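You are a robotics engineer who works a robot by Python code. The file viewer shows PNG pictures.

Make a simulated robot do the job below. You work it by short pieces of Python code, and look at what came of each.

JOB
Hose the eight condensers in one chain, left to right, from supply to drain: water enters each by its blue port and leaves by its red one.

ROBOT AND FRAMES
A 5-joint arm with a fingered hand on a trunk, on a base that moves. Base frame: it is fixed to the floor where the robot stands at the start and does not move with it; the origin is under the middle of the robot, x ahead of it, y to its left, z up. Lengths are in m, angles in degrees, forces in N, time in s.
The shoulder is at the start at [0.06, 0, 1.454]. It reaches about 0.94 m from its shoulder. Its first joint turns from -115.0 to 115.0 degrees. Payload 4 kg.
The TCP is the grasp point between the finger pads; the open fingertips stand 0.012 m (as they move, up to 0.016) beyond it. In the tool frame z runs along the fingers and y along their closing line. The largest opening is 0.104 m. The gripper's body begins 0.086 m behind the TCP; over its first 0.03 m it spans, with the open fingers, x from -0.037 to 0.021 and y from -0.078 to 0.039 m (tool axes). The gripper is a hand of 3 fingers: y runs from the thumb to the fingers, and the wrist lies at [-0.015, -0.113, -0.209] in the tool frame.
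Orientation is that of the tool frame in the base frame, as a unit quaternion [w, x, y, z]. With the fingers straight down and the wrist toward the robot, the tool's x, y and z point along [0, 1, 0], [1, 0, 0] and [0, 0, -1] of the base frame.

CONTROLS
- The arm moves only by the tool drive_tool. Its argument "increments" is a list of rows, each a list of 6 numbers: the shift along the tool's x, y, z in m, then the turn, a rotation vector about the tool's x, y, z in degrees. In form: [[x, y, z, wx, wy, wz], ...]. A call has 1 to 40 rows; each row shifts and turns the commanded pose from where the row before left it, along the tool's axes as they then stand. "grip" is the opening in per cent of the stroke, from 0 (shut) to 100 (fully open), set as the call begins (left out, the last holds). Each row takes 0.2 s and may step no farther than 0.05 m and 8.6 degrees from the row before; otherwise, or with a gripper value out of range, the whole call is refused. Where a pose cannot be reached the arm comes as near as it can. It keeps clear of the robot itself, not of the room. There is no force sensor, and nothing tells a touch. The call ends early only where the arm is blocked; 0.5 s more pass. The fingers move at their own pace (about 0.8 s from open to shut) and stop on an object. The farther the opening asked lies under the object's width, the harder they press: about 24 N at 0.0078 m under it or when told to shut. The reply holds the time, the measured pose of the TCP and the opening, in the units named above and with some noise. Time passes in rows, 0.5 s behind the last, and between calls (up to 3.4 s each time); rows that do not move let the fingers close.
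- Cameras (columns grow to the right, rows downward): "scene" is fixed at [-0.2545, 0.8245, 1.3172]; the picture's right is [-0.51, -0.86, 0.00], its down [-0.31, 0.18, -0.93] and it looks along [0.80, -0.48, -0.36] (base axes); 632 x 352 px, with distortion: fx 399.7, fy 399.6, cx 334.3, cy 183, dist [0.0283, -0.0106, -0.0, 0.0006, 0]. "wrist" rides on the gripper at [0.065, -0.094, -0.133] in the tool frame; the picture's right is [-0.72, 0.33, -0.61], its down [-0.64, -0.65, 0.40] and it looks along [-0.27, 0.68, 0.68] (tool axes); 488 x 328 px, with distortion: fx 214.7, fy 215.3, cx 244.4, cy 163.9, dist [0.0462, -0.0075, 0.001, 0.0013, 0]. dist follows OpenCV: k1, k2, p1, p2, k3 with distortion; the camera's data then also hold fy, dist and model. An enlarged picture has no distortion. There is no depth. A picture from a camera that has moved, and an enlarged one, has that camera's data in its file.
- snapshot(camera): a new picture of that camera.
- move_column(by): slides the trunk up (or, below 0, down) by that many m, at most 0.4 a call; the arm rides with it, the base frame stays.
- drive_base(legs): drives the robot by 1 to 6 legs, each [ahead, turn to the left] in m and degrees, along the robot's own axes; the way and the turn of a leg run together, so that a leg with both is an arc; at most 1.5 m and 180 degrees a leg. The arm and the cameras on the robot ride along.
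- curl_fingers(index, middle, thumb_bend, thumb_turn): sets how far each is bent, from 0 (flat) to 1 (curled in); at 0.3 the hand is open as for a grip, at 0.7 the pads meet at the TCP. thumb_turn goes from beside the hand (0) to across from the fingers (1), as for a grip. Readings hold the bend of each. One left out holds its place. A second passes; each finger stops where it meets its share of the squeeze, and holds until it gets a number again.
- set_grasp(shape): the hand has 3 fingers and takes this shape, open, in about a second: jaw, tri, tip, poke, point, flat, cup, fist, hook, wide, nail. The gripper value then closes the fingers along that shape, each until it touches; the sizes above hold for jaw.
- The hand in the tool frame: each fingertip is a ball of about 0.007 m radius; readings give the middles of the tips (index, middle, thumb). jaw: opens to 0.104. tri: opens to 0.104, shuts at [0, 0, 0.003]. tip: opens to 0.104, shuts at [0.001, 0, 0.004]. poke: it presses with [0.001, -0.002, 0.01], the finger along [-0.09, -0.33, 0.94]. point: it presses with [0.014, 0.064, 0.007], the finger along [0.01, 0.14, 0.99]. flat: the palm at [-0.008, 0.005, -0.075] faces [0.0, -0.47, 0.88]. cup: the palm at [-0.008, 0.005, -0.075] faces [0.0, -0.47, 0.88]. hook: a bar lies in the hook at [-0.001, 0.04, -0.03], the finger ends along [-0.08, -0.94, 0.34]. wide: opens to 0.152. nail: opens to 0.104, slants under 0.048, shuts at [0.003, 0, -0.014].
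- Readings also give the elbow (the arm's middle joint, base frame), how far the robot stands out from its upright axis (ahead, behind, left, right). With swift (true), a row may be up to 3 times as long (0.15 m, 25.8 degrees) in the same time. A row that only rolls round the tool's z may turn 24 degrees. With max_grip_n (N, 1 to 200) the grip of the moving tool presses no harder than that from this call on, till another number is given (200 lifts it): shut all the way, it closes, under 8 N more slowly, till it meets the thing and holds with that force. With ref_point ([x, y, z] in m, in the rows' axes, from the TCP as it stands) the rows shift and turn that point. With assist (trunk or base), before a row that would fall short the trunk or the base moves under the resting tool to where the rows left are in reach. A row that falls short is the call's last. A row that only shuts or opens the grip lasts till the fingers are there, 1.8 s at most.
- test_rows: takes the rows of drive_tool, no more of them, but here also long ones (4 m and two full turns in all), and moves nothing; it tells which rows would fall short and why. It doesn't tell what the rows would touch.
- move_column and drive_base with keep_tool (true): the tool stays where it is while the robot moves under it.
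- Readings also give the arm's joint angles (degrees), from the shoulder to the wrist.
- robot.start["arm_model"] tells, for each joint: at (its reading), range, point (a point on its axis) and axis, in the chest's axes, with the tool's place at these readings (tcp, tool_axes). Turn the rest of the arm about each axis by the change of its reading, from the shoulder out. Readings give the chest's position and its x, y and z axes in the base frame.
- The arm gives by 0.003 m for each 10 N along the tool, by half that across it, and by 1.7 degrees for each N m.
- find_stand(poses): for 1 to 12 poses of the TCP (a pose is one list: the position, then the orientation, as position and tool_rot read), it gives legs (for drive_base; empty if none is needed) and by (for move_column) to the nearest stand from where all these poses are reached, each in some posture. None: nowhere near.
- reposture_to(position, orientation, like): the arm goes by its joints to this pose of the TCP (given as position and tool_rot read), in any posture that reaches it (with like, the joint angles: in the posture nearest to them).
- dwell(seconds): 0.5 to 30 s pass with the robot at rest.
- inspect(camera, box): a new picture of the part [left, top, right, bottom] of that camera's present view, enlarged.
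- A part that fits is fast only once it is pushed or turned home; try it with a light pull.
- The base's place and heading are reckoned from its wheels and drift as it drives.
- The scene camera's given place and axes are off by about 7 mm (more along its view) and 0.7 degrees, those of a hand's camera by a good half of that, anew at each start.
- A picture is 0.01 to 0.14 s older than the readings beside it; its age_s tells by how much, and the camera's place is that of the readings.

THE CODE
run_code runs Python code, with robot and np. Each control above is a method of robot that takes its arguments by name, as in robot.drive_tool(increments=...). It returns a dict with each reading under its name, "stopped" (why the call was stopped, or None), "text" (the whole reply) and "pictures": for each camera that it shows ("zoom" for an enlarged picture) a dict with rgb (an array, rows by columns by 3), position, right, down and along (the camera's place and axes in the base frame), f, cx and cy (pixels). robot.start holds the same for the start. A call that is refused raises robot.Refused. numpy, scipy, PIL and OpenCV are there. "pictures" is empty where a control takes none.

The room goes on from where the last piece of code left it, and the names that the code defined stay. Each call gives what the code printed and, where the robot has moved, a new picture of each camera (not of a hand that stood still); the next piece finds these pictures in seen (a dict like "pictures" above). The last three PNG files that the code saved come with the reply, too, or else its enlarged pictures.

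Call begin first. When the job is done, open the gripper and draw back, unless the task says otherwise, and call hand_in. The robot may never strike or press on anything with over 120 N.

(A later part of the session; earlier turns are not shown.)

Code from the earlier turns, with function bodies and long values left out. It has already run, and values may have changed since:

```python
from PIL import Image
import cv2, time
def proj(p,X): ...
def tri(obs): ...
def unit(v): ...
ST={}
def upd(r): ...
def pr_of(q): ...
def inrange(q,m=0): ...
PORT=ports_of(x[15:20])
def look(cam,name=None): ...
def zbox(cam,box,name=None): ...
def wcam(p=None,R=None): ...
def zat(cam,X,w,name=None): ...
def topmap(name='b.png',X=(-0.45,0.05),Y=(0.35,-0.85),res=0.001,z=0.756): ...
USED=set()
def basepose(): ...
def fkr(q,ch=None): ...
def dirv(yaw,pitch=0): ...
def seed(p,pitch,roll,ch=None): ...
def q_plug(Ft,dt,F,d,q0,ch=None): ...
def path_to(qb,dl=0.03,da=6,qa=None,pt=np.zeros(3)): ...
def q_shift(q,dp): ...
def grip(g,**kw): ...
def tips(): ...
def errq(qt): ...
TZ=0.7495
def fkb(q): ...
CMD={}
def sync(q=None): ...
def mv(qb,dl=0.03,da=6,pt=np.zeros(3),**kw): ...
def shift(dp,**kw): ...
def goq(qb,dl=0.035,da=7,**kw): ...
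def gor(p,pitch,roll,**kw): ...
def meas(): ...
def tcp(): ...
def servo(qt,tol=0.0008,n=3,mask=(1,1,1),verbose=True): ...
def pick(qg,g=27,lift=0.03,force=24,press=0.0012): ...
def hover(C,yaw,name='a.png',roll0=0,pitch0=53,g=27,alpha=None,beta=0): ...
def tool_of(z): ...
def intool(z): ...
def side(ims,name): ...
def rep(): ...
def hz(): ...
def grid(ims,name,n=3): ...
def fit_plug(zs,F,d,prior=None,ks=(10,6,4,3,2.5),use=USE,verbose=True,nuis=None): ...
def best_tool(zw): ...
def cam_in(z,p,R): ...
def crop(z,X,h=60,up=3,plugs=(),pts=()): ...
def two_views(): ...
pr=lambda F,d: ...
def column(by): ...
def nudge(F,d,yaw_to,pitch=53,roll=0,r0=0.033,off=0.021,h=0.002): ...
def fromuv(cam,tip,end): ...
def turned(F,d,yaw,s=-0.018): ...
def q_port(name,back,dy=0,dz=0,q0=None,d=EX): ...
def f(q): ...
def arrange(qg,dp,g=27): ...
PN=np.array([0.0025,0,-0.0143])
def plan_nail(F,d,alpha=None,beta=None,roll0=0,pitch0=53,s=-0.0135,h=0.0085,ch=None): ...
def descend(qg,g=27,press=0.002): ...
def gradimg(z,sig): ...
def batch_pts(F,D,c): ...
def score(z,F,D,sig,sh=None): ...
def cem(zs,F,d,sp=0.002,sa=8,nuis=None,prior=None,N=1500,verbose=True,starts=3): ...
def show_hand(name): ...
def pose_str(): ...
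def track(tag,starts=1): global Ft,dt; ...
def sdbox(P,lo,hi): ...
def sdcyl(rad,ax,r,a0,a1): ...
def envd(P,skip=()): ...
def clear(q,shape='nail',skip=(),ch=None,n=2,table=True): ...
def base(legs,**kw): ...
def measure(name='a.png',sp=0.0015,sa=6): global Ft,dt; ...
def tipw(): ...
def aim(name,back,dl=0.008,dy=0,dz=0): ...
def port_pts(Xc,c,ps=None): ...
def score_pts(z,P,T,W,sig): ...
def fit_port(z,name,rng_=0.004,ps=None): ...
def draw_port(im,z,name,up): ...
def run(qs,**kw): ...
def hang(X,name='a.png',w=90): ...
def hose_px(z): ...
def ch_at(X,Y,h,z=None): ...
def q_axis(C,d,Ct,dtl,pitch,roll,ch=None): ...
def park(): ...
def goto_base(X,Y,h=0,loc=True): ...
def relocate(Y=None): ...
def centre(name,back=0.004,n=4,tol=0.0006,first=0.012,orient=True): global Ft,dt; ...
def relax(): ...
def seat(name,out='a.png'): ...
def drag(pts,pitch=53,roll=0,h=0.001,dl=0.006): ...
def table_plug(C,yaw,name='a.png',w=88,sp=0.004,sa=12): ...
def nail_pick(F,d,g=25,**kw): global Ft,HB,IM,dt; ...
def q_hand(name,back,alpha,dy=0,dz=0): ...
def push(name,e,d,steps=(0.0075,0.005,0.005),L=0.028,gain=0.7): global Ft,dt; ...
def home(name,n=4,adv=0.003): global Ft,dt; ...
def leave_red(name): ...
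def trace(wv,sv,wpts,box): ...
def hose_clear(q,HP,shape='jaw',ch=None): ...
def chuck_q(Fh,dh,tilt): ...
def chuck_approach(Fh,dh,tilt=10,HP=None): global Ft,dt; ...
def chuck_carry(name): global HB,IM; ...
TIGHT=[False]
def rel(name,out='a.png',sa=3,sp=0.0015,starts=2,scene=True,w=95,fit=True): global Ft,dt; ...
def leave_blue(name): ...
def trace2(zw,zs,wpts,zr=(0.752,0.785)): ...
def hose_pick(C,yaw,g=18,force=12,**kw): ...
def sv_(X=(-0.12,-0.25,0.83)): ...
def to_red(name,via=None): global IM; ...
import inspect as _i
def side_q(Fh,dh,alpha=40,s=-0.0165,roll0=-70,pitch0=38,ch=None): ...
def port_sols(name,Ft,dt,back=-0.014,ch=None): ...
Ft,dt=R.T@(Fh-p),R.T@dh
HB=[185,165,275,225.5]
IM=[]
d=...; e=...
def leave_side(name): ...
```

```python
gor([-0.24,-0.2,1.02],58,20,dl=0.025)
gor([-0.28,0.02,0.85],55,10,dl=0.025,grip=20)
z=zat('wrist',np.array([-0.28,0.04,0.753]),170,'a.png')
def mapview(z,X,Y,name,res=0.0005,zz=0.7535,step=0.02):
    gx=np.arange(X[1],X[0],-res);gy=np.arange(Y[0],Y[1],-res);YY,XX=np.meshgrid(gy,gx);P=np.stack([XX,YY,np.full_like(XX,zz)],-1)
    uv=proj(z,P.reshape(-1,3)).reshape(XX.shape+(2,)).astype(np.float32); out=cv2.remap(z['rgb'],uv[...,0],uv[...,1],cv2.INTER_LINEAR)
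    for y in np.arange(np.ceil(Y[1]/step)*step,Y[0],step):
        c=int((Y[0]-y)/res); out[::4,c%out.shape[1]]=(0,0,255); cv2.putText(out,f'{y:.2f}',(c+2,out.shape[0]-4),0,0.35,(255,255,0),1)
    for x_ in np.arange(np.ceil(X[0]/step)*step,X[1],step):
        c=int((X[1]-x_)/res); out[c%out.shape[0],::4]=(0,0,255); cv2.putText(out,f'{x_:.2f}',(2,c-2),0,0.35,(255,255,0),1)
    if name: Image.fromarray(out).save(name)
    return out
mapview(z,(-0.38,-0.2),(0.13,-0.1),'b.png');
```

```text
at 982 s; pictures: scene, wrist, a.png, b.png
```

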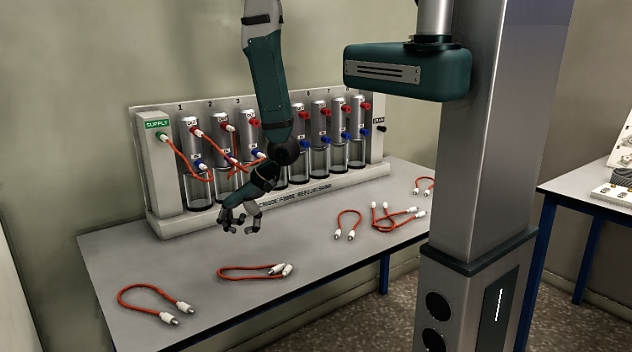

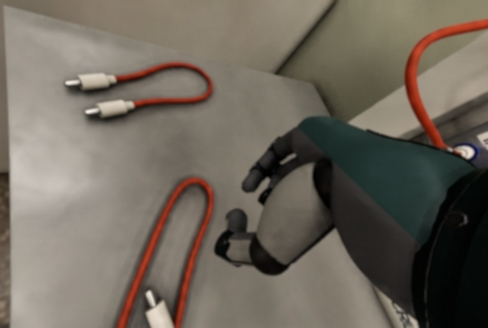

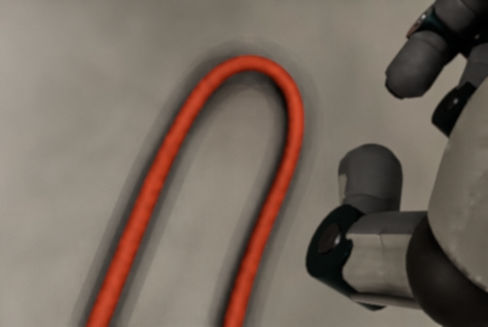

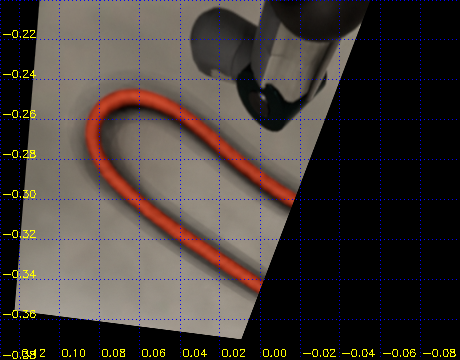

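```python
hose_pick((-0.2535,0.0785),142,g=17)
pi,ro=pr_of(CMD['q'])
gor([-0.285,0.04,0.86],pi,ro,dl=0.01); gor([-0.30,-0.03,0.99],pi+5,ro+15,dl=0.012); print(ST['gap'])
gor([-0.27,-0.06,1.0],80,80,dl=0.012,da=5); upd(robot.dwell(seconds=1.5)); print(ST['gap'],tcp()); zat('scene',np.array([-0.27,-0.06,0.88]),220,'a.png');
```

```text
{'err': 0.0, 'alpha': 0.7, 'beta': -0.0, 'sgn': 1, 'ok': True} [(199, 'pB1', 9), (199, 'base', 5)]
at grasp err [-0.5 -1.1 -0.6] tips z [0.0058 0.04   0.0083]
gap 0.0005
0.0004
0.0004 (array([-0.272 , -0.0599,  1.0024]), array([[ 0.6357,  0.6881, -0.3497],
       [ 0.7523, -0.451 ,  0.4801],
       [ 0.1727, -0.5683, -0.8045]]))
at 1003 s; pictures: scene, wrist, a.png
```

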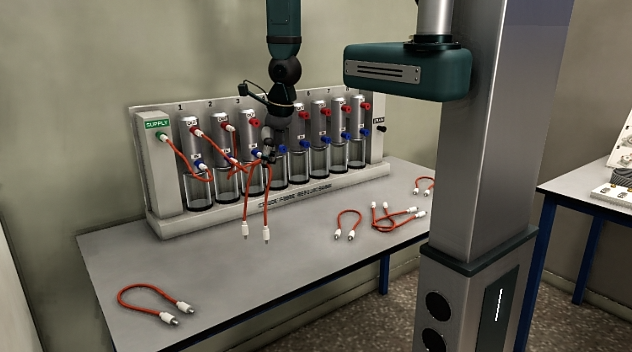

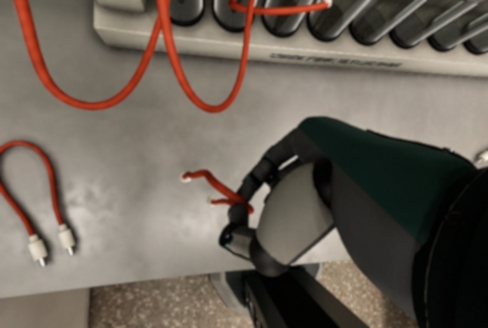

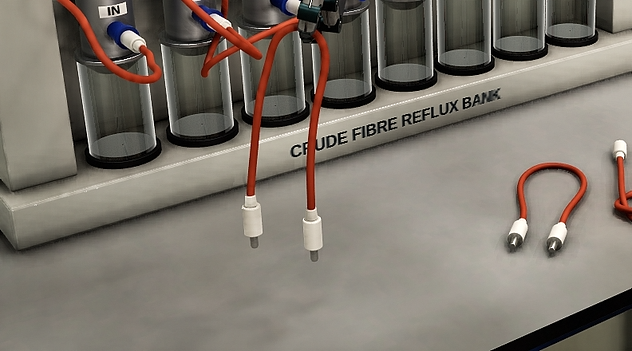

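```python
def lay(tipxy,yaw,pitch=80,z0=0.99,L=0.215,zend=0.775,roll=None):
    "hose held at its apex: plugs end up pointing along yaw"
    u=-dirv(yaw); P0=np.array([tipxy[0],tipxy[1],z0]); best=None
    def qat(P,pi):
        if roll is not None: return seed(P,pi,roll)
        c=[(abs(fkr(seed(P,pi,r))[1][:,0]@u),r) for r in range(40,150,5)]; return seed(P,pi,min(c)[1])
    mv(qat(P0,pitch),dl=0.012,da=5); upd(robot.dwell(seconds=1.5))
    for h,s in [(0.215,0.012),(0.19,0.05),(0.16,0.10),(0.12,0.145),(0.07,0.185),(zend-TZ,L-0.012)]:
        P=P0+u*s; P[2]=TZ+h; mv(qat(P,pitch),dl=0.01,da=4)
    print(tcp()[0],tips()[:,2]-TZ,clear(CMD['q']))
lay((-0.255,-0.02),112,pitch=82,zend=0.78)
zat('scene',np.array([-0.22,-0.12,0.77]),200,'a.png');
```

```text
[-0.1816 -0.207   0.7831] [0.042  0.0812 0.0536] [(24, 'table', 25), (77, 'pB3', 18)]
at 1017 s; pictures: scene, wrist, a.png
```

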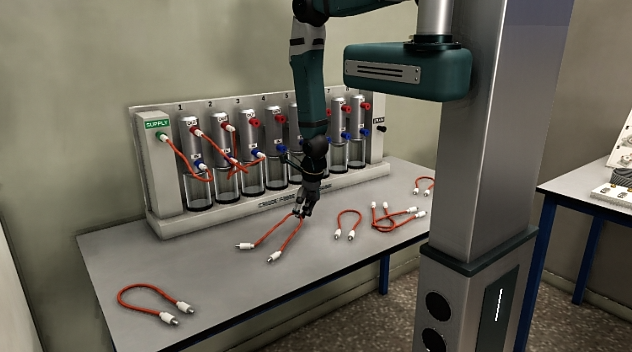

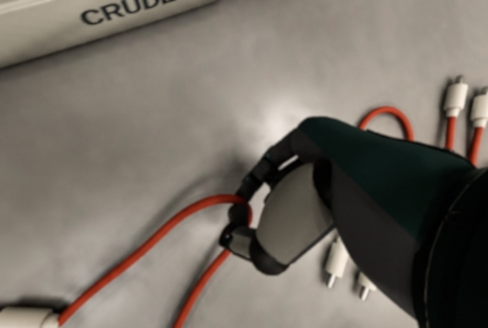

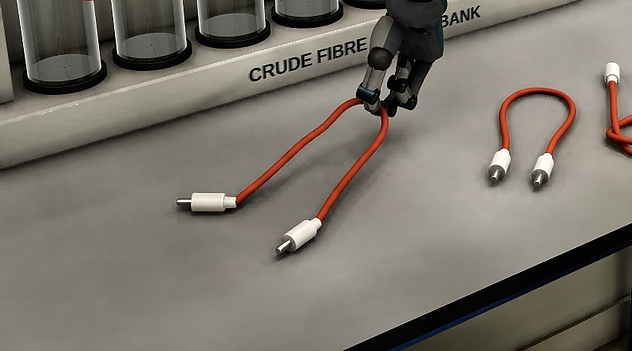

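```python
shift([0,0,-0.014],dl=0.006); grip(26); shift([0,0,0.07],dl=0.012)
gor([-0.25,-0.13,0.84],55,12,grip=25,dl=0.02,da=8)
wv=look('wrist'); topmap('b.png',Y=(0.1,-0.35));
```

```text
at 1024 s; pictures: scene, wrist, b.png
```

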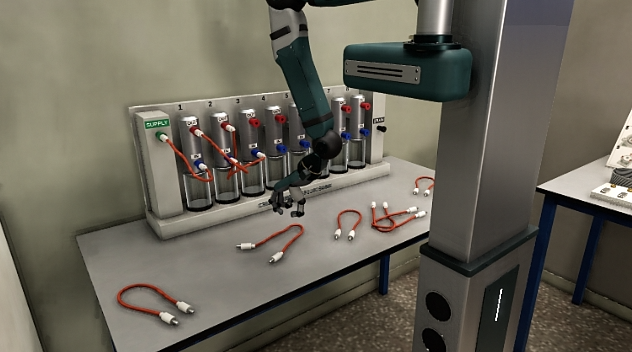

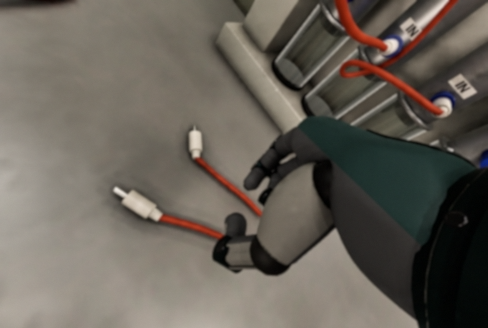

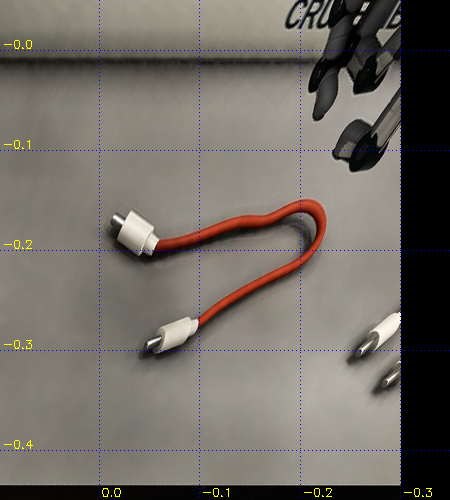

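```python
C,yw=fromuv(wcam(),(114,189),(160,216)); print(C,yw)
F,d,z=table_plug(C,yw)
nail_pick(F,d,beta=0,s=-0.0165); side([table_plug.im,IM[-1]],'a.png')
```

```text
[-0.2863 -0.0702  0.7575] 113.05377509750677
plug centre [-0.2863 -0.0704  0.7572] yaw 110.5 score 36
{'err': 0.0, 'alpha': 16.9, 'beta': -0.0, 'sgn': 1, 'ok': True} [(218, 'pB2', 5), (225, 'base', 5)]
at grasp err [ 0.1 -0.9 -1.3] tips z [0.0076 0.0351 0.0079]
picked C [  6.7  -0.4 -12.9] tip [33.  -1.5 -4.9] d [ 0.956 -0.038  0.291] sc 31 gap 0.0102
at 1032 s; pictures: scene, wrist, a.png
```

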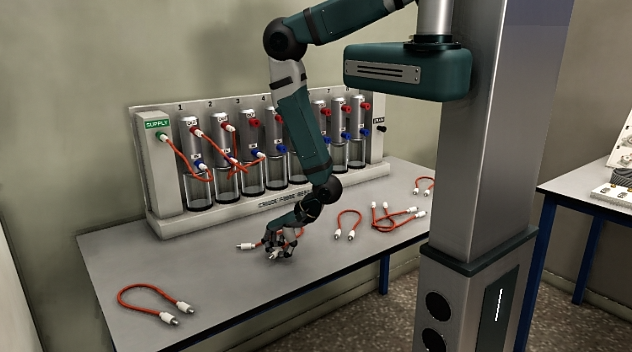

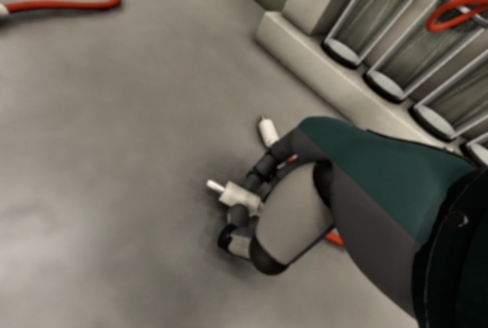

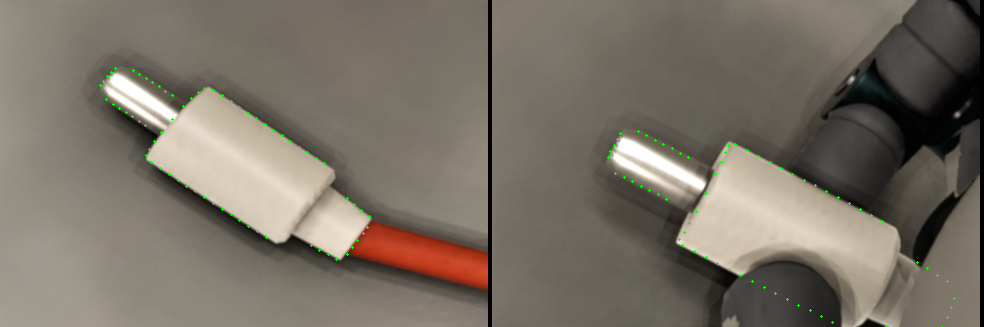

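```python
def red_q(name,back,dy=0,dz=0):
    q=q_port(name,back,dy,dz,q0=seed(PORT[name]+[-back-0.03,dy,dz],75,100)); assert inrange(q,0.5),q; return q
def carry_red(name,via=None):
    global IM
    shift([0,-0.01,0.10],dl=0.008); track('up')
    top=1.470-ST['cp'][2]
    if top>0.02: column(top)
    if via is not None: gor(*via,dl=0.01,da=3)
    q1=red_q(name,0.10,-0.07); qs=path_to(q1,dl=0.009,da=3,qa=CMD['q']); print(len(qs),min(clear(x)[0] for x in qs)); run(qs); upd(robot.dwell(seconds=1.5)); track('carried',starts=2)
    assert ST['gap']>0.005
    measure('b.png')
    print('final',red_q(name,-0.014).round(),clear(red_q(name,-0.014),n=3))
carry_red('R3',via=([-0.26,-0.19,0.96],60,25))
```

```text
up C [  6.5   0.4 -11.1] tip [32.8 -0.5 -3.2] d [ 0.957 -0.032  0.287] sc 34 gap 0.0091
34 (125, 'R4', 24)
carried C [  7.    0.4 -11.6] tip [33.6  1.1 -4.9] d [0.969 0.024 0.246] sc 33 gap 0.0092
score 55.7 shift [-0.1  0.3]
C [  7.4  -0.7 -13. ] tip [34.1  0.  -6.3] d [0.969 0.026 0.244]
final [-12.  63.  98.   6. 111.] [(10, 'R3', 24), (25, 'R4', 26), (39, 'c3', 24)]
at 1049 s; pictures: scene, wrist, b.png
```

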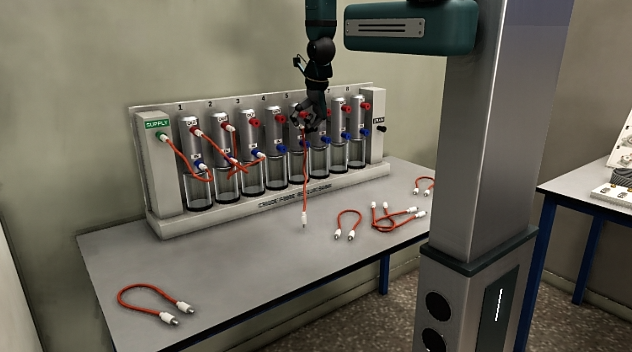

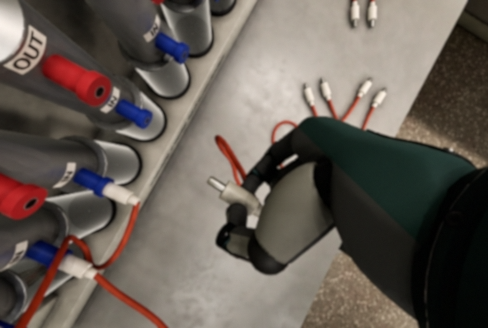

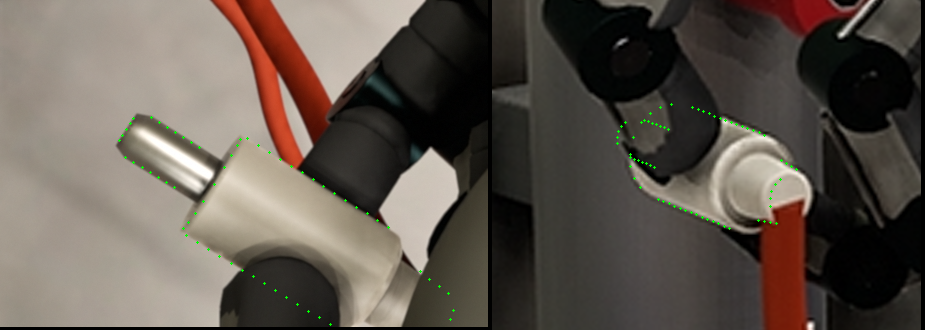

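```python
mv(red_q('R3',0.045,-0.01),dl=0.006,da=2); mv(red_q('R3',0.015),dl=0.004,da=2); upd(robot.dwell(seconds=3))
TIGHT[0]=False; e,d=centre('R3',first=0,tol=0.0007,n=5)
```

```text
tip-port [-18.1   0.9   5.3] yaw 3.9 pitch 3.7 | shift [-0.2 -0.1 -0. ] sc 12/59 | hand tip [33.6 -3.  -6.8] d [ 0.97 -0.07  0.24] gap 0.0088 | X -48.9 lag [-2.2 -1.   2.7]
tip-port [-5.   1.   1.3] yaw 0.3 pitch 0.2 | shift [ 0.6 -0.1 -0. ] sc 20/58 | hand tip [33.5 -2.9 -6.6] d [ 0.97 -0.07  0.24] gap 0.0088 | X -36.0 lag [-4.  -0.3  4.3]
tip-port [-3.5 -1.1 -1.6] yaw -2.5 pitch -1.8 | shift [-0.4  0.1  0. ] sc 19/61 | hand tip [34.2 -1.6 -6.3] d [ 0.97 -0.01  0.24] gap 0.0084 | X -35.2 lag [-2.8 -0.6  3.5]
tip-port [-4.2 -0.2 -0.3] yaw -2.4 pitch -1.7 | shift [ 0.3 -0.3 -0. ] sc 20/61 | hand tip [34.1 -1.5 -6.2] d [ 0.97 -0.01  0.23] gap 0.0084 | X -35.9 lag [-4.1 -0.1  3.9]
at 1066 s; pictures: scene, wrist, a.png
```

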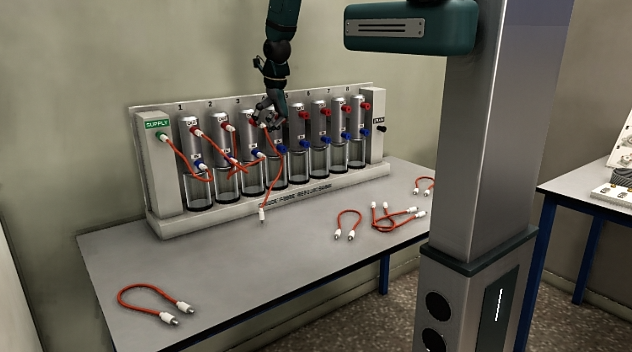

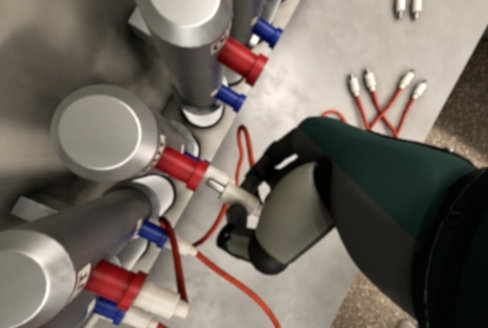

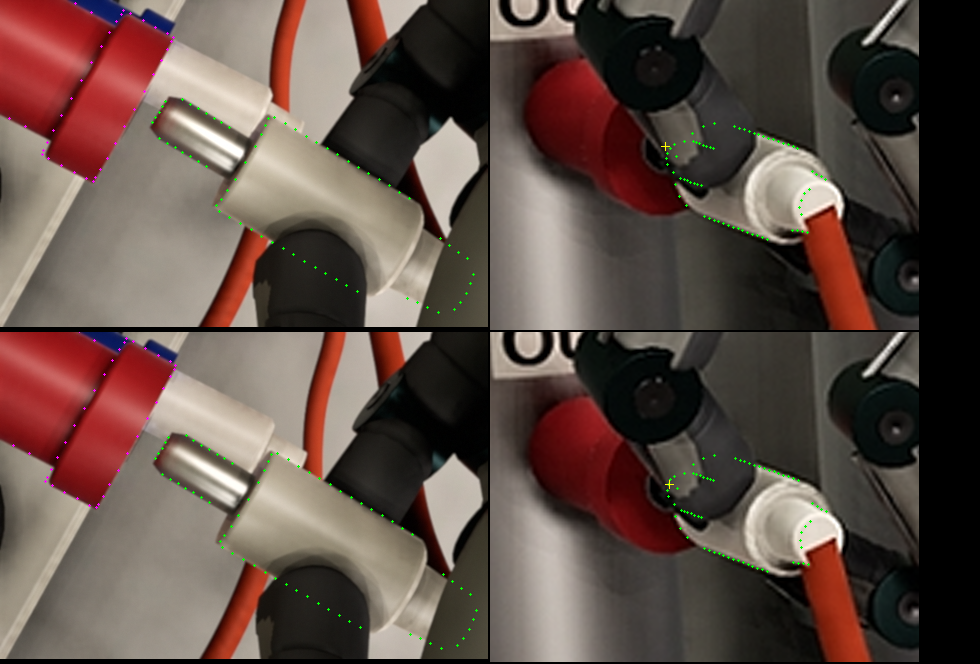

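```python
e,d=push('R3',e,d,steps=(0.0075,0.004,0.004),gain=0.5)
if push.ok: e,d=home('R3',n=5)
```

```text
tip-port [ 2.9  0.3 -0.8] yaw -1.2 pitch -3.0 | shift [0.6 0.2 0. ] sc 22/54 | hand tip [33.4 -1.6 -5.5] d [ 0.96 -0.02  0.27] gap 0.0088 | X -28.2 lag [-4.2 -0.6  3.1]
tip-port [ 6.4 -0.  -0.9] yaw 0.5 pitch -2.5 | shift [ 0.3 -0.3 -0. ] sc 22/48 | hand tip [32.8 -2.3 -5.5] d [ 0.96 -0.05  0.28] gap 0.0088 | X -24.2 lag [-3.3 -1.1  3.2]
tip-port [ 7.8 -0.4 -1. ] yaw 0.2 pitch -2.5 | shift [-0.1 -0.5 -0. ] sc 21/52 | hand tip [32.3 -2.1 -6. ] d [ 0.96 -0.05  0.28] gap 0.0088 | X -22.1 lag [-4.  -1.   3.8]
tip-port [ 8.3 -0.1 -1.1] yaw 0.6 pitch -2.4 | shift [-0.  -0.3  0. ] sc 21/48 | hand tip [31.9 -2.2 -5.7] d [ 0.96 -0.05  0.28] gap 0.0088 | X -21.3 lag [-6.1 -0.8  4. ]
tip-port [ 9.6 -0.1 -0.7] yaw 1.4 pitch 0.7 | shift [ 0.2 -0.1  0. ] sc 20/47 | hand tip [31.4 -3.4 -6.8] d [ 0.96 -0.1   0.25] gap 0.0089 | X -19.4 lag [-7.  -1.5  0.9]
tip-port [13.3 -0.3 -0.1] yaw -0.6 pitch 1.0 | shift [ 0.2 -0.6 -0.1] sc 20/44 | hand tip [32.1 -3.3 -8.2] d [ 0.97 -0.08  0.23] gap 0.0089 | X -15.9 lag [-6.5 -0.3  2.3]
tip-port [13.4 -0.4  0. ] yaw -0.7 pitch 0.9 | shift [ 0.6 -0.1 -0. ] sc 20/41 | hand tip [31.4 -3.  -7.9] d [ 0.97 -0.08  0.22] gap 0.0089 | X -15.3 lag [-8.4 -0.8  2.3]
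at 1074 s; pictures: scene, wrist, a.png
```

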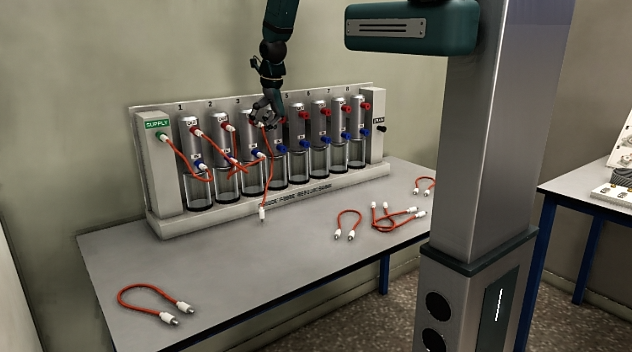

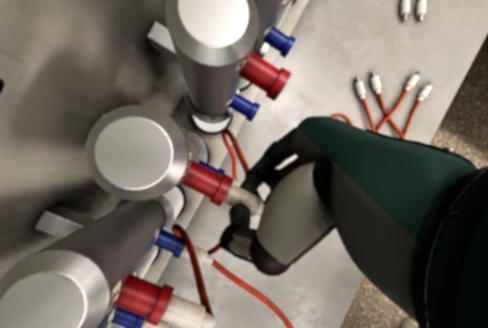

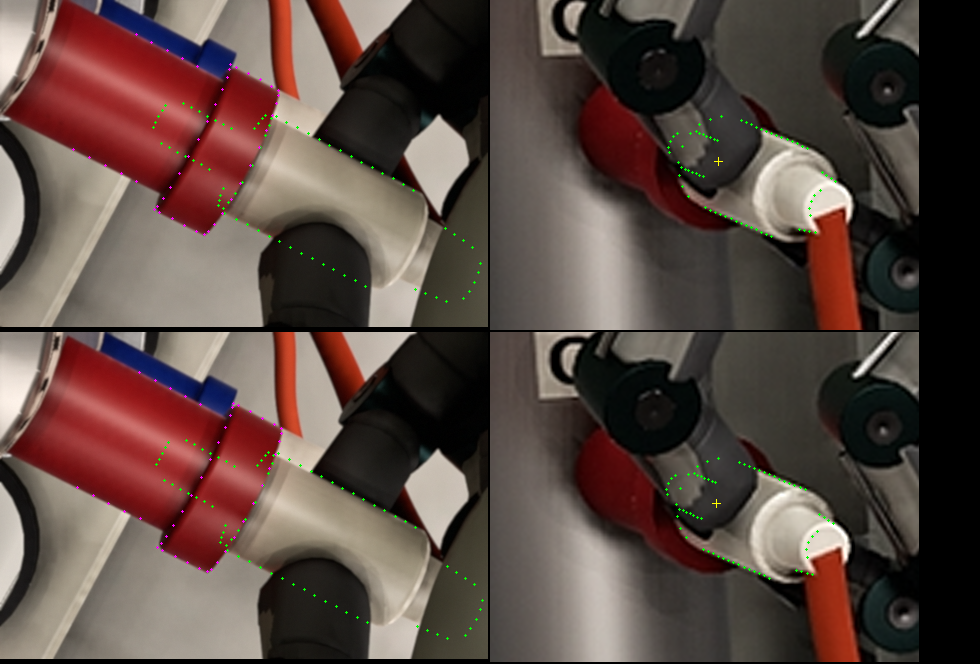

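```python
def tug(name,amt=0.005):
    global Ft,dt
    x0=tcp()[0][0]; lag=(fkr(CMD['q'])[0]-tcp()[0])[0]; lag0=tug.lag0
    shift([-(lag-lag0)-amt,0,0],dl=0.002); e,d=rel(name,out='a.png',fit=False); print('tcp moved',round((tcp()[0][0]-x0)*1000,1))
    shift([amt,0,0],dl=0.002); return e
tug.lag0=0.004
tug('R3')
```

```text
tip-port [13.2 -1.  -1.2] yaw -2.2 pitch -2.4 | shift [ 0.  -0.6 -0. ] sc 20/41 | hand tip [32.7 -1.3 -6.8] d [ 0.97 -0.02  0.25] gap 0.0087 | X -16.8 lag [-3.  -0.2  4.2]
tcp moved -0.8
at 1076 s; pictures: scene, wrist, a.png
```

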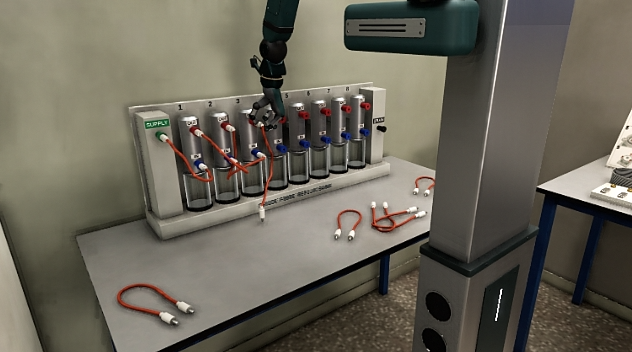

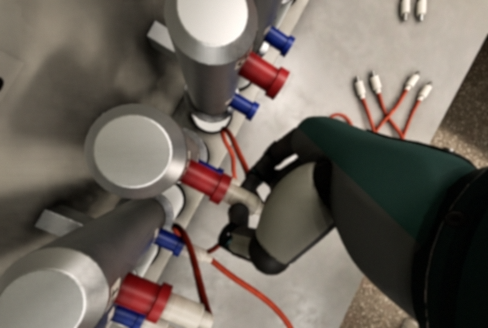

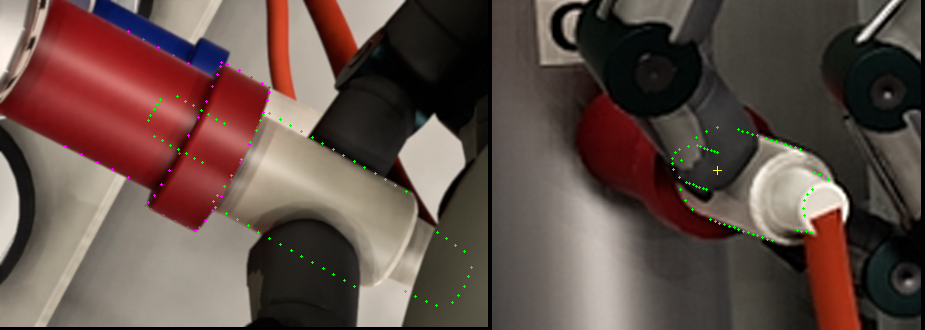

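```python
for k in range(3):
    shift([-0.004,0,0],dl=0.002); print(((tcp()[0]-fkr(CMD['q'])[0])*1000).round(1),(tcp()[0]*1000).round(1))
e,d=rel('R3',fit=False)
shift([0.008,0,0],dl=0.002); print(((tcp()[0]-fkr(CMD['q'])[0])*1000).round(1),(tcp()[0]*1000).round(1))
```

```text
[-3.  -0.   2.8] [ -17.2 -174.4 1038.4]
[-0.8  1.   4.1] [ -18.1 -174.3 1037.9]
[1.5 0.2 4.8] [ -19.1 -173.6 1038. ]
tip-port [12.9 -0.2 -0.7] yaw -2.7 pitch -2.2 | shift [ 0.2 -0.1  0. ] sc 20/42 | hand tip [34.5 -0.7 -6.2] d [ 0.97 -0.01  0.24] gap 0.0084 | X -19.1 lag [1.5 0.2 4.8]
[-3.   0.6  3.4] [ -17.3 -174.2 1037.7]
at 1080 s; pictures: scene, wrist, a.png
```

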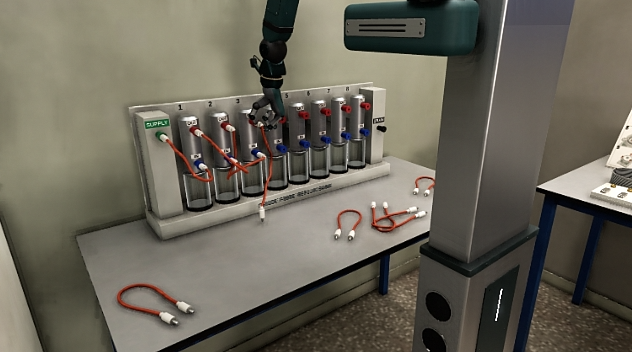

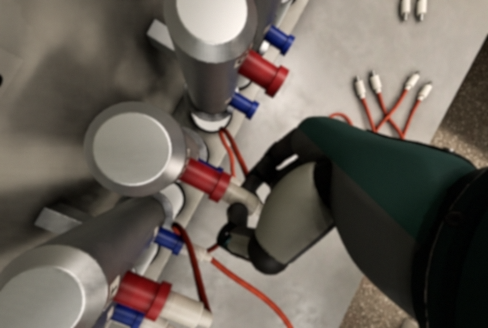

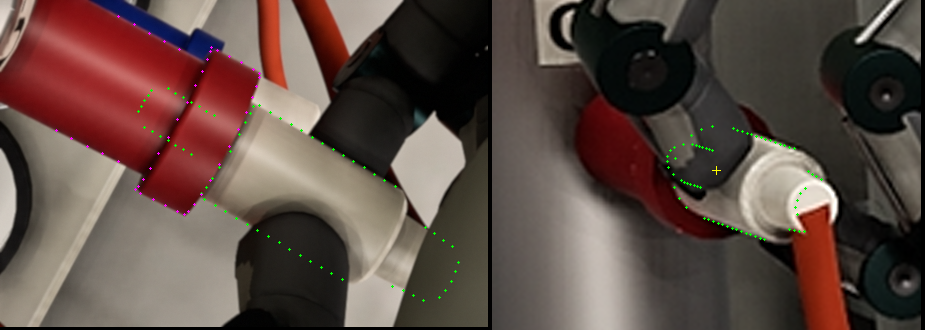

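```python
shift([0.006,0,0],dl=0.002)
leave_red('R3')
zbox('scene',[200,110,330,240],'a.png');
```

```text
R3 face gap mm [0.  0.  0.1] [ 1.    -0.016 -0.003] sc 21 58
at 1089 s; pictures: scene, wrist, b.png, a.png
```

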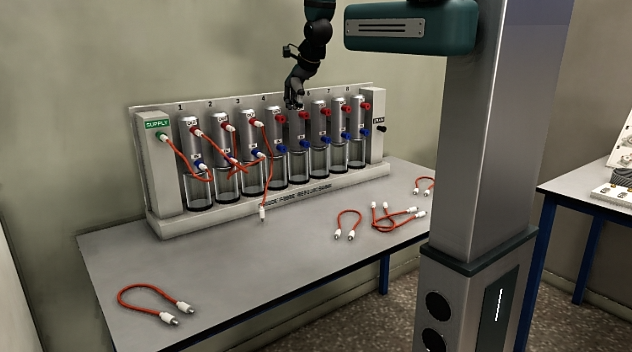

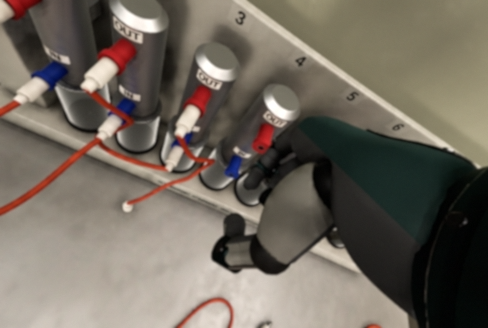

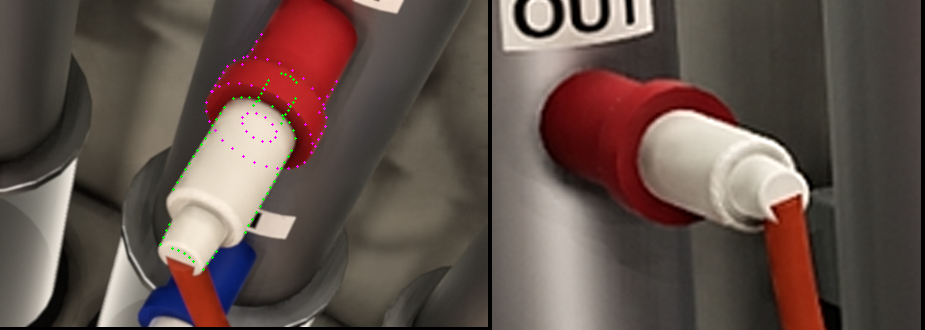

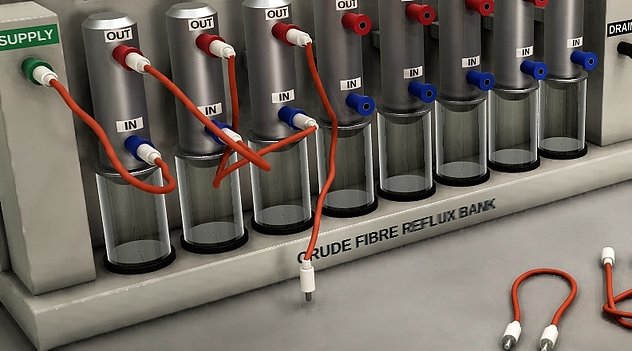

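```python
X,e=tri([(look('scene'),(263,214)),(look('wrist'),(127,207))]); print(X,e)
def side_view(X):
    p=tcp()[0]; pi,ro=pr_of(CMD['q'])
    gor([-0.15,min(p[1],X[1]-0.11),1.0],50,-20,dl=0.02,da=9)
    if ST['cp'][2]>1.42: column(1.40-ST['cp'][2])
    gor([X[0]-0.06,X[1]-0.10,0.87],30,-70,dl=0.02,da=9); upd(robot.dwell(seconds=0.5)); return hang(X)
Fh,dh=side_view(X)
for al in (25,32):
    q,inf=side_q(Fh,dh,al); p,R=fkr(q); print(al,q.round(),inf,'y',R[:,1].round(2),clear(q,'nail'))
    for qi in port_sols('B4',R.T@(Fh-p),R.T@dh):
        if inrange(qi): print('    B4',qi.round(),np.round(pr_of(qi)),clear(qi,'nail',n=3))
```

```text
[-0.0753 -0.1458  0.7809] [0.0015788593155931726, 0.0015788593155931466]
score 71.7 shift [ 0.3 -0.3]
centre [-0.0729 -0.1454  0.7829] d [ 0.0019  0.0033 -1.    ]
25 [-22. 112.  73. -76. -74.] {'err': 0.0, 'alpha': 25.0, 'beta': -0.2, 'sgn': 1, 'ok': True} y [0.27 0.96 0.  ] [(8, 'table', 18), (54, 'base', 24)]
    B4 [ -2.  68. 102. -10. 110.] [ 70. 110.] [(8, 'B4', 20), (31, 'B5', 26), (31, 'R4', 1)]
32 [-22. 109.  77. -71. -69.] {'err': 0.0, 'alpha': 32.0, 'beta': -0.2, 'sgn': 1, 'ok': True} y [0.31 0.95 0.  ] [(25, 'table', 18), (54, 'base', 24)]
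    B4 [ -3.  69. 104. -19. 115.] [ 65. 115.] [(8, 'B4', 20), (34, 'B5', 26), (37, 'c4', 20)]
at 1096 s; pictures: scene, wrist, a.png
```

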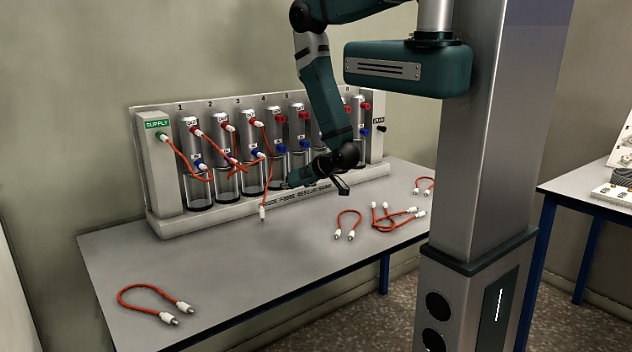

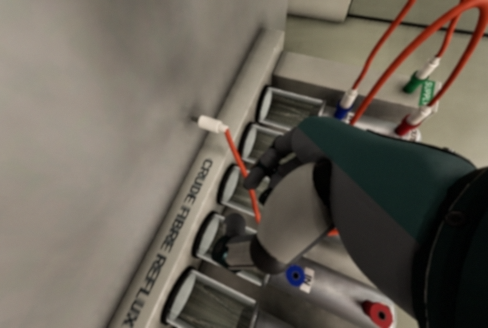

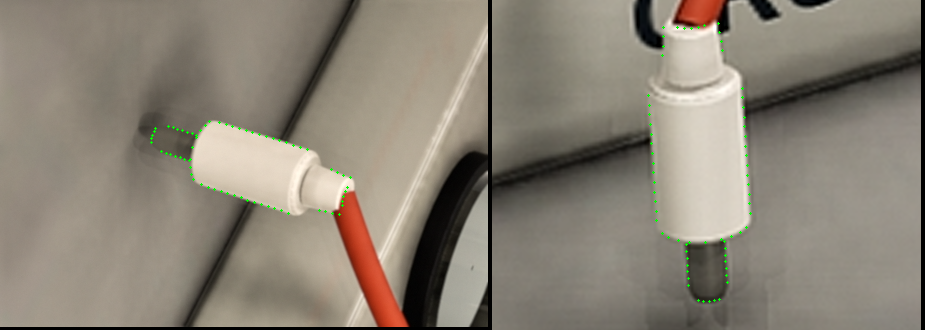

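```python
for g in (28,34,22,28):
    grip(g); p,R=tcp(); print(g,(((tips()-p)@R)*1000).round(1).tolist())
```

```text
28 [[1.8, 22.1, -13.5], [-9.2, -3.8, -47.5], [1.9, -22.3, -15.1]]
34 [[1.0, 25.1, -12.9], [-9.2, -3.8, -47.5], [1.0, -24.2, -14.4]]
22 [[1.9, 19.0, -13.6], [-9.2, -3.8, -47.5], [2.3, -18.3, -14.7]]
28 [[2.6, 21.8, -14.2], [-9.2, -3.8, -47.5], [1.9, -22.3, -15.3]]
at 1098 s; pictures: scene, wrist
```

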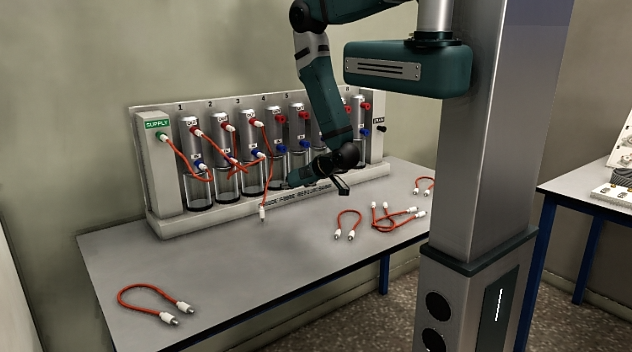

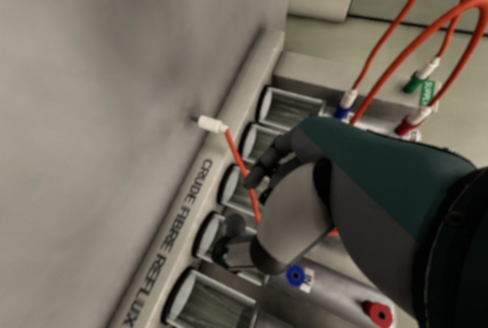

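```python
def side_pick(Fh,dh,alpha=28,s=-0.017,close=True):
    global Ft,dt,HB,IM
    grip(28); qg,inf=side_q(Fh,dh,alpha,s); p,R=fkr(qg); print(qg.round(),inf,clear(qg)); assert inf['ok'] and inf['err']<0.05 and clear(qg)[0][0]>5
    u=unit(R[:,2]*[1,1,0.4]); q1=q_shift(qg,-0.04*u); mv(q_shift(q1,[-0.015,-0.02,0.015]),dl=0.015); mv(q1,dl=0.01)
    q1=q_shift(qg,-0.02*u); mv(q1,dl=0.006); servo(q1,verbose=False); shift(0.02*u,dl=0.005); servo(qg,tol=0.0008)
    p,R=tcp(); Ft,dt=R.T@(Fh-p),R.T@dh; print('expect',pose_str()); HB=[185,165,275,225.5]; IM=[]; track('open')
    if close: side_close()
def side_close():
    grip(0,max_grip_n=8); shift([0,0,0.012],dl=0.004); grip(0,max_grip_n=24); track('picked',starts=2); grid(IM,'a.png',2)
side_pick(Fh,dh)
```

```text
[-22. 111.  75. -74. -72.] {'err': 0.0, 'alpha': 28.0, 'beta': -0.2, 'sgn': 1, 'ok': True} [(16, 'table', 18), (54, 'base', 24)]
servo err [0.3 0.4 0.1]
expect C [  5.7  -0.6 -12.7] tip [30.  -0.8  0.3] d [ 0.882 -0.005  0.471]
open C [ 5.2 -0.3 -9.7] tip [29.6 -1.1  3. ] d [ 0.886 -0.028  0.463] sc 33 gap 0.029
picked C [ 5.5 -0.  -7.3] tip [30.   0.5  5.4] d [0.889 0.019 0.458] sc 29 gap 0.0083
at 1108 s; pictures: scene, wrist, a.png
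```

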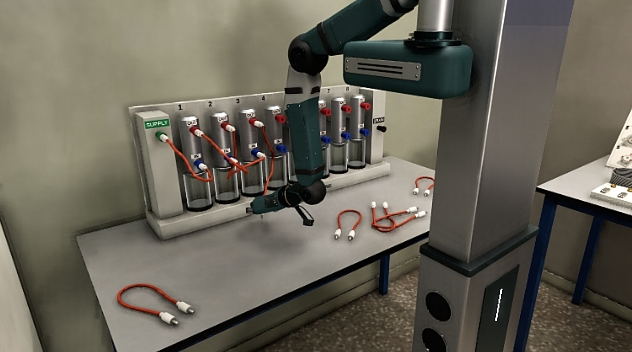

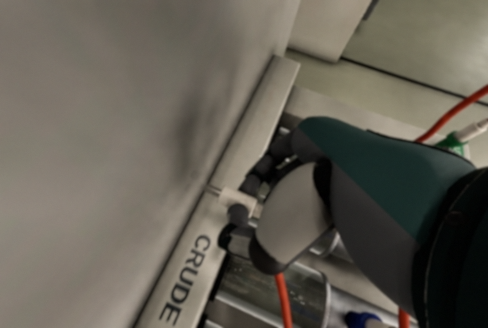

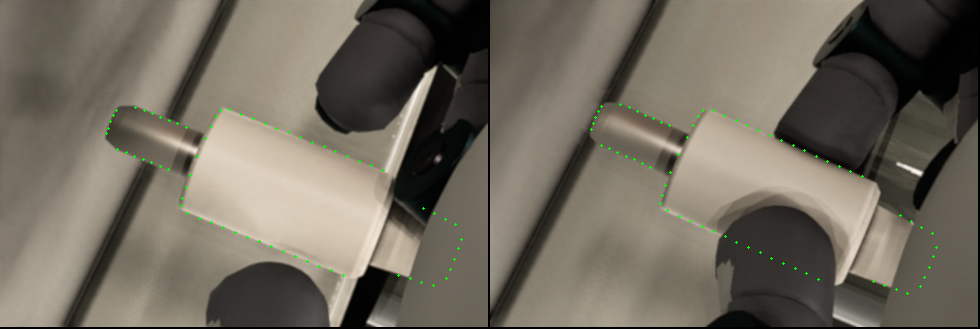

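```python
grip(0,max_grip_n=8); shift([0,0,-0.012],dl=0.004); grip(28); upd(robot.dwell(seconds=1.0)); IM=[]; track('open')
p,R=tcp(); dz=(Ft-dt*0.017)[2]-PN[2]; print('dz',dz)
shift(R[:,2]*min(dz+0.001,0.006)+[0,0,0.001],dl=0.003); upd(robot.dwell(seconds=1.0)); Ft=Ft-[0,0,0.003]; track('open2'); side_close()
```

```text
open C [ 4.7  0.3 -8.3] tip [29.5 -0.7  3.7] d [ 0.901 -0.037  0.433] sc 33 gap 0.0298
dz 0.004528528039012705
open2 C [ 4.7  2.  -7.3] tip [29.8  0.5  3.9] d [ 0.911 -0.054  0.409] sc 32 gap 0.0298
picked C [ 5.  -0.5 -5.5] tip [29.2 -1.2  7.6] d [ 0.879 -0.025  0.477] sc 29 gap 0.008
at 1120 s; pictures: scene, wrist, a.png
```

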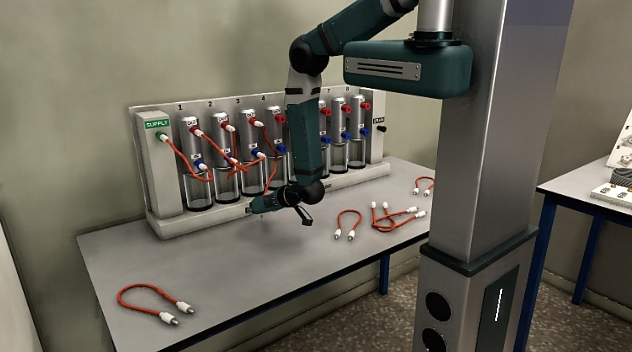

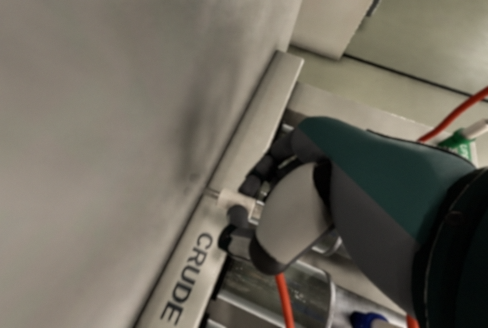

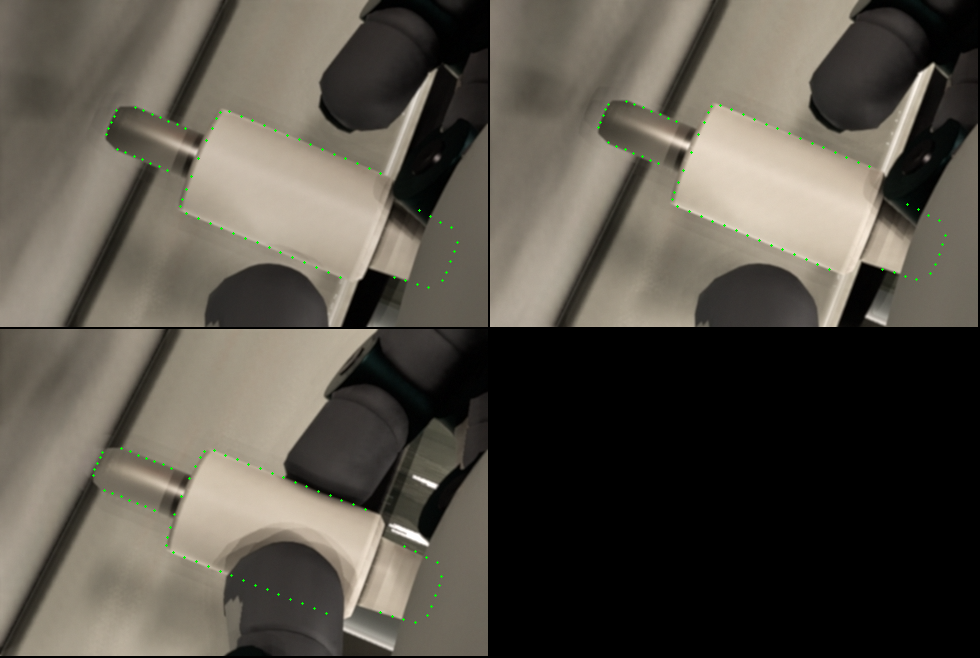

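```python
grip(0,max_grip_n=8); shift([0,0,-0.012],dl=0.004); grip(30); upd(robot.dwell(seconds=4)); IM=[]
def wpos():
    p,R=tcp(); print('   tcp',(p*1000).round(1),'plug',((p+R@(Ft-dt*0.0135))*1000).round(1),(R@dt).round(2))
for i in range(2): track('open'); wpos(); upd(robot.dwell(seconds=0.5))
p,R=tcp(); shift(-R[:,2]*0.012,dl=0.003); upd(robot.dwell(seconds=3)); Ft=Ft+[0,0,0.006]
for i in range(2): track('back',starts=3); wpos(); upd(robot.dwell(seconds=0.5))
grid(IM,'a.png',2); zat('wrist',tcp()[0]+[0,0,0.03],200,'b.png');
```

```text
open C [ 4.1  3.9 -7.2] tip [29.   2.4  4.2] d [ 0.907 -0.054  0.417] sc 30 gap 0.0314
   tcp [ -54.2 -148.6  780.6] plug [ -61.1 -142.4  780.4] [-0.07 -0.03 -1.  ]
open C [ 4.1  3.8 -7.5] tip [29.   2.4  4.2] d [ 0.905 -0.051  0.423] sc 32 gap 0.0314
   tcp [ -54.2 -148.6  780.6] plug [ -61.3 -142.5  780.5] [-0.06 -0.03 -1.  ]
back C [5.  5.3 0.7] tip [29.5  4.3 13.1] d [ 0.892 -0.035  0.451] sc 38 gap 0.0314
   tcp [ -64.9 -146.3  786.2] plug [ -65.1 -140.8  781.5] [-0.03 -0.02 -1.  ]
back C [4.5 6.7 2.8] tip [29.4  5.1 14.4] d [ 0.906 -0.059  0.418] sc 37 gap 0.0314
   tcp [ -64.9 -146.3  786.2] plug [ -62.6 -139.9  780.9] [-0.07 -0.03 -1.  ]
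at 1133 s; pictures: scene, wrist, a.png, b.png
```

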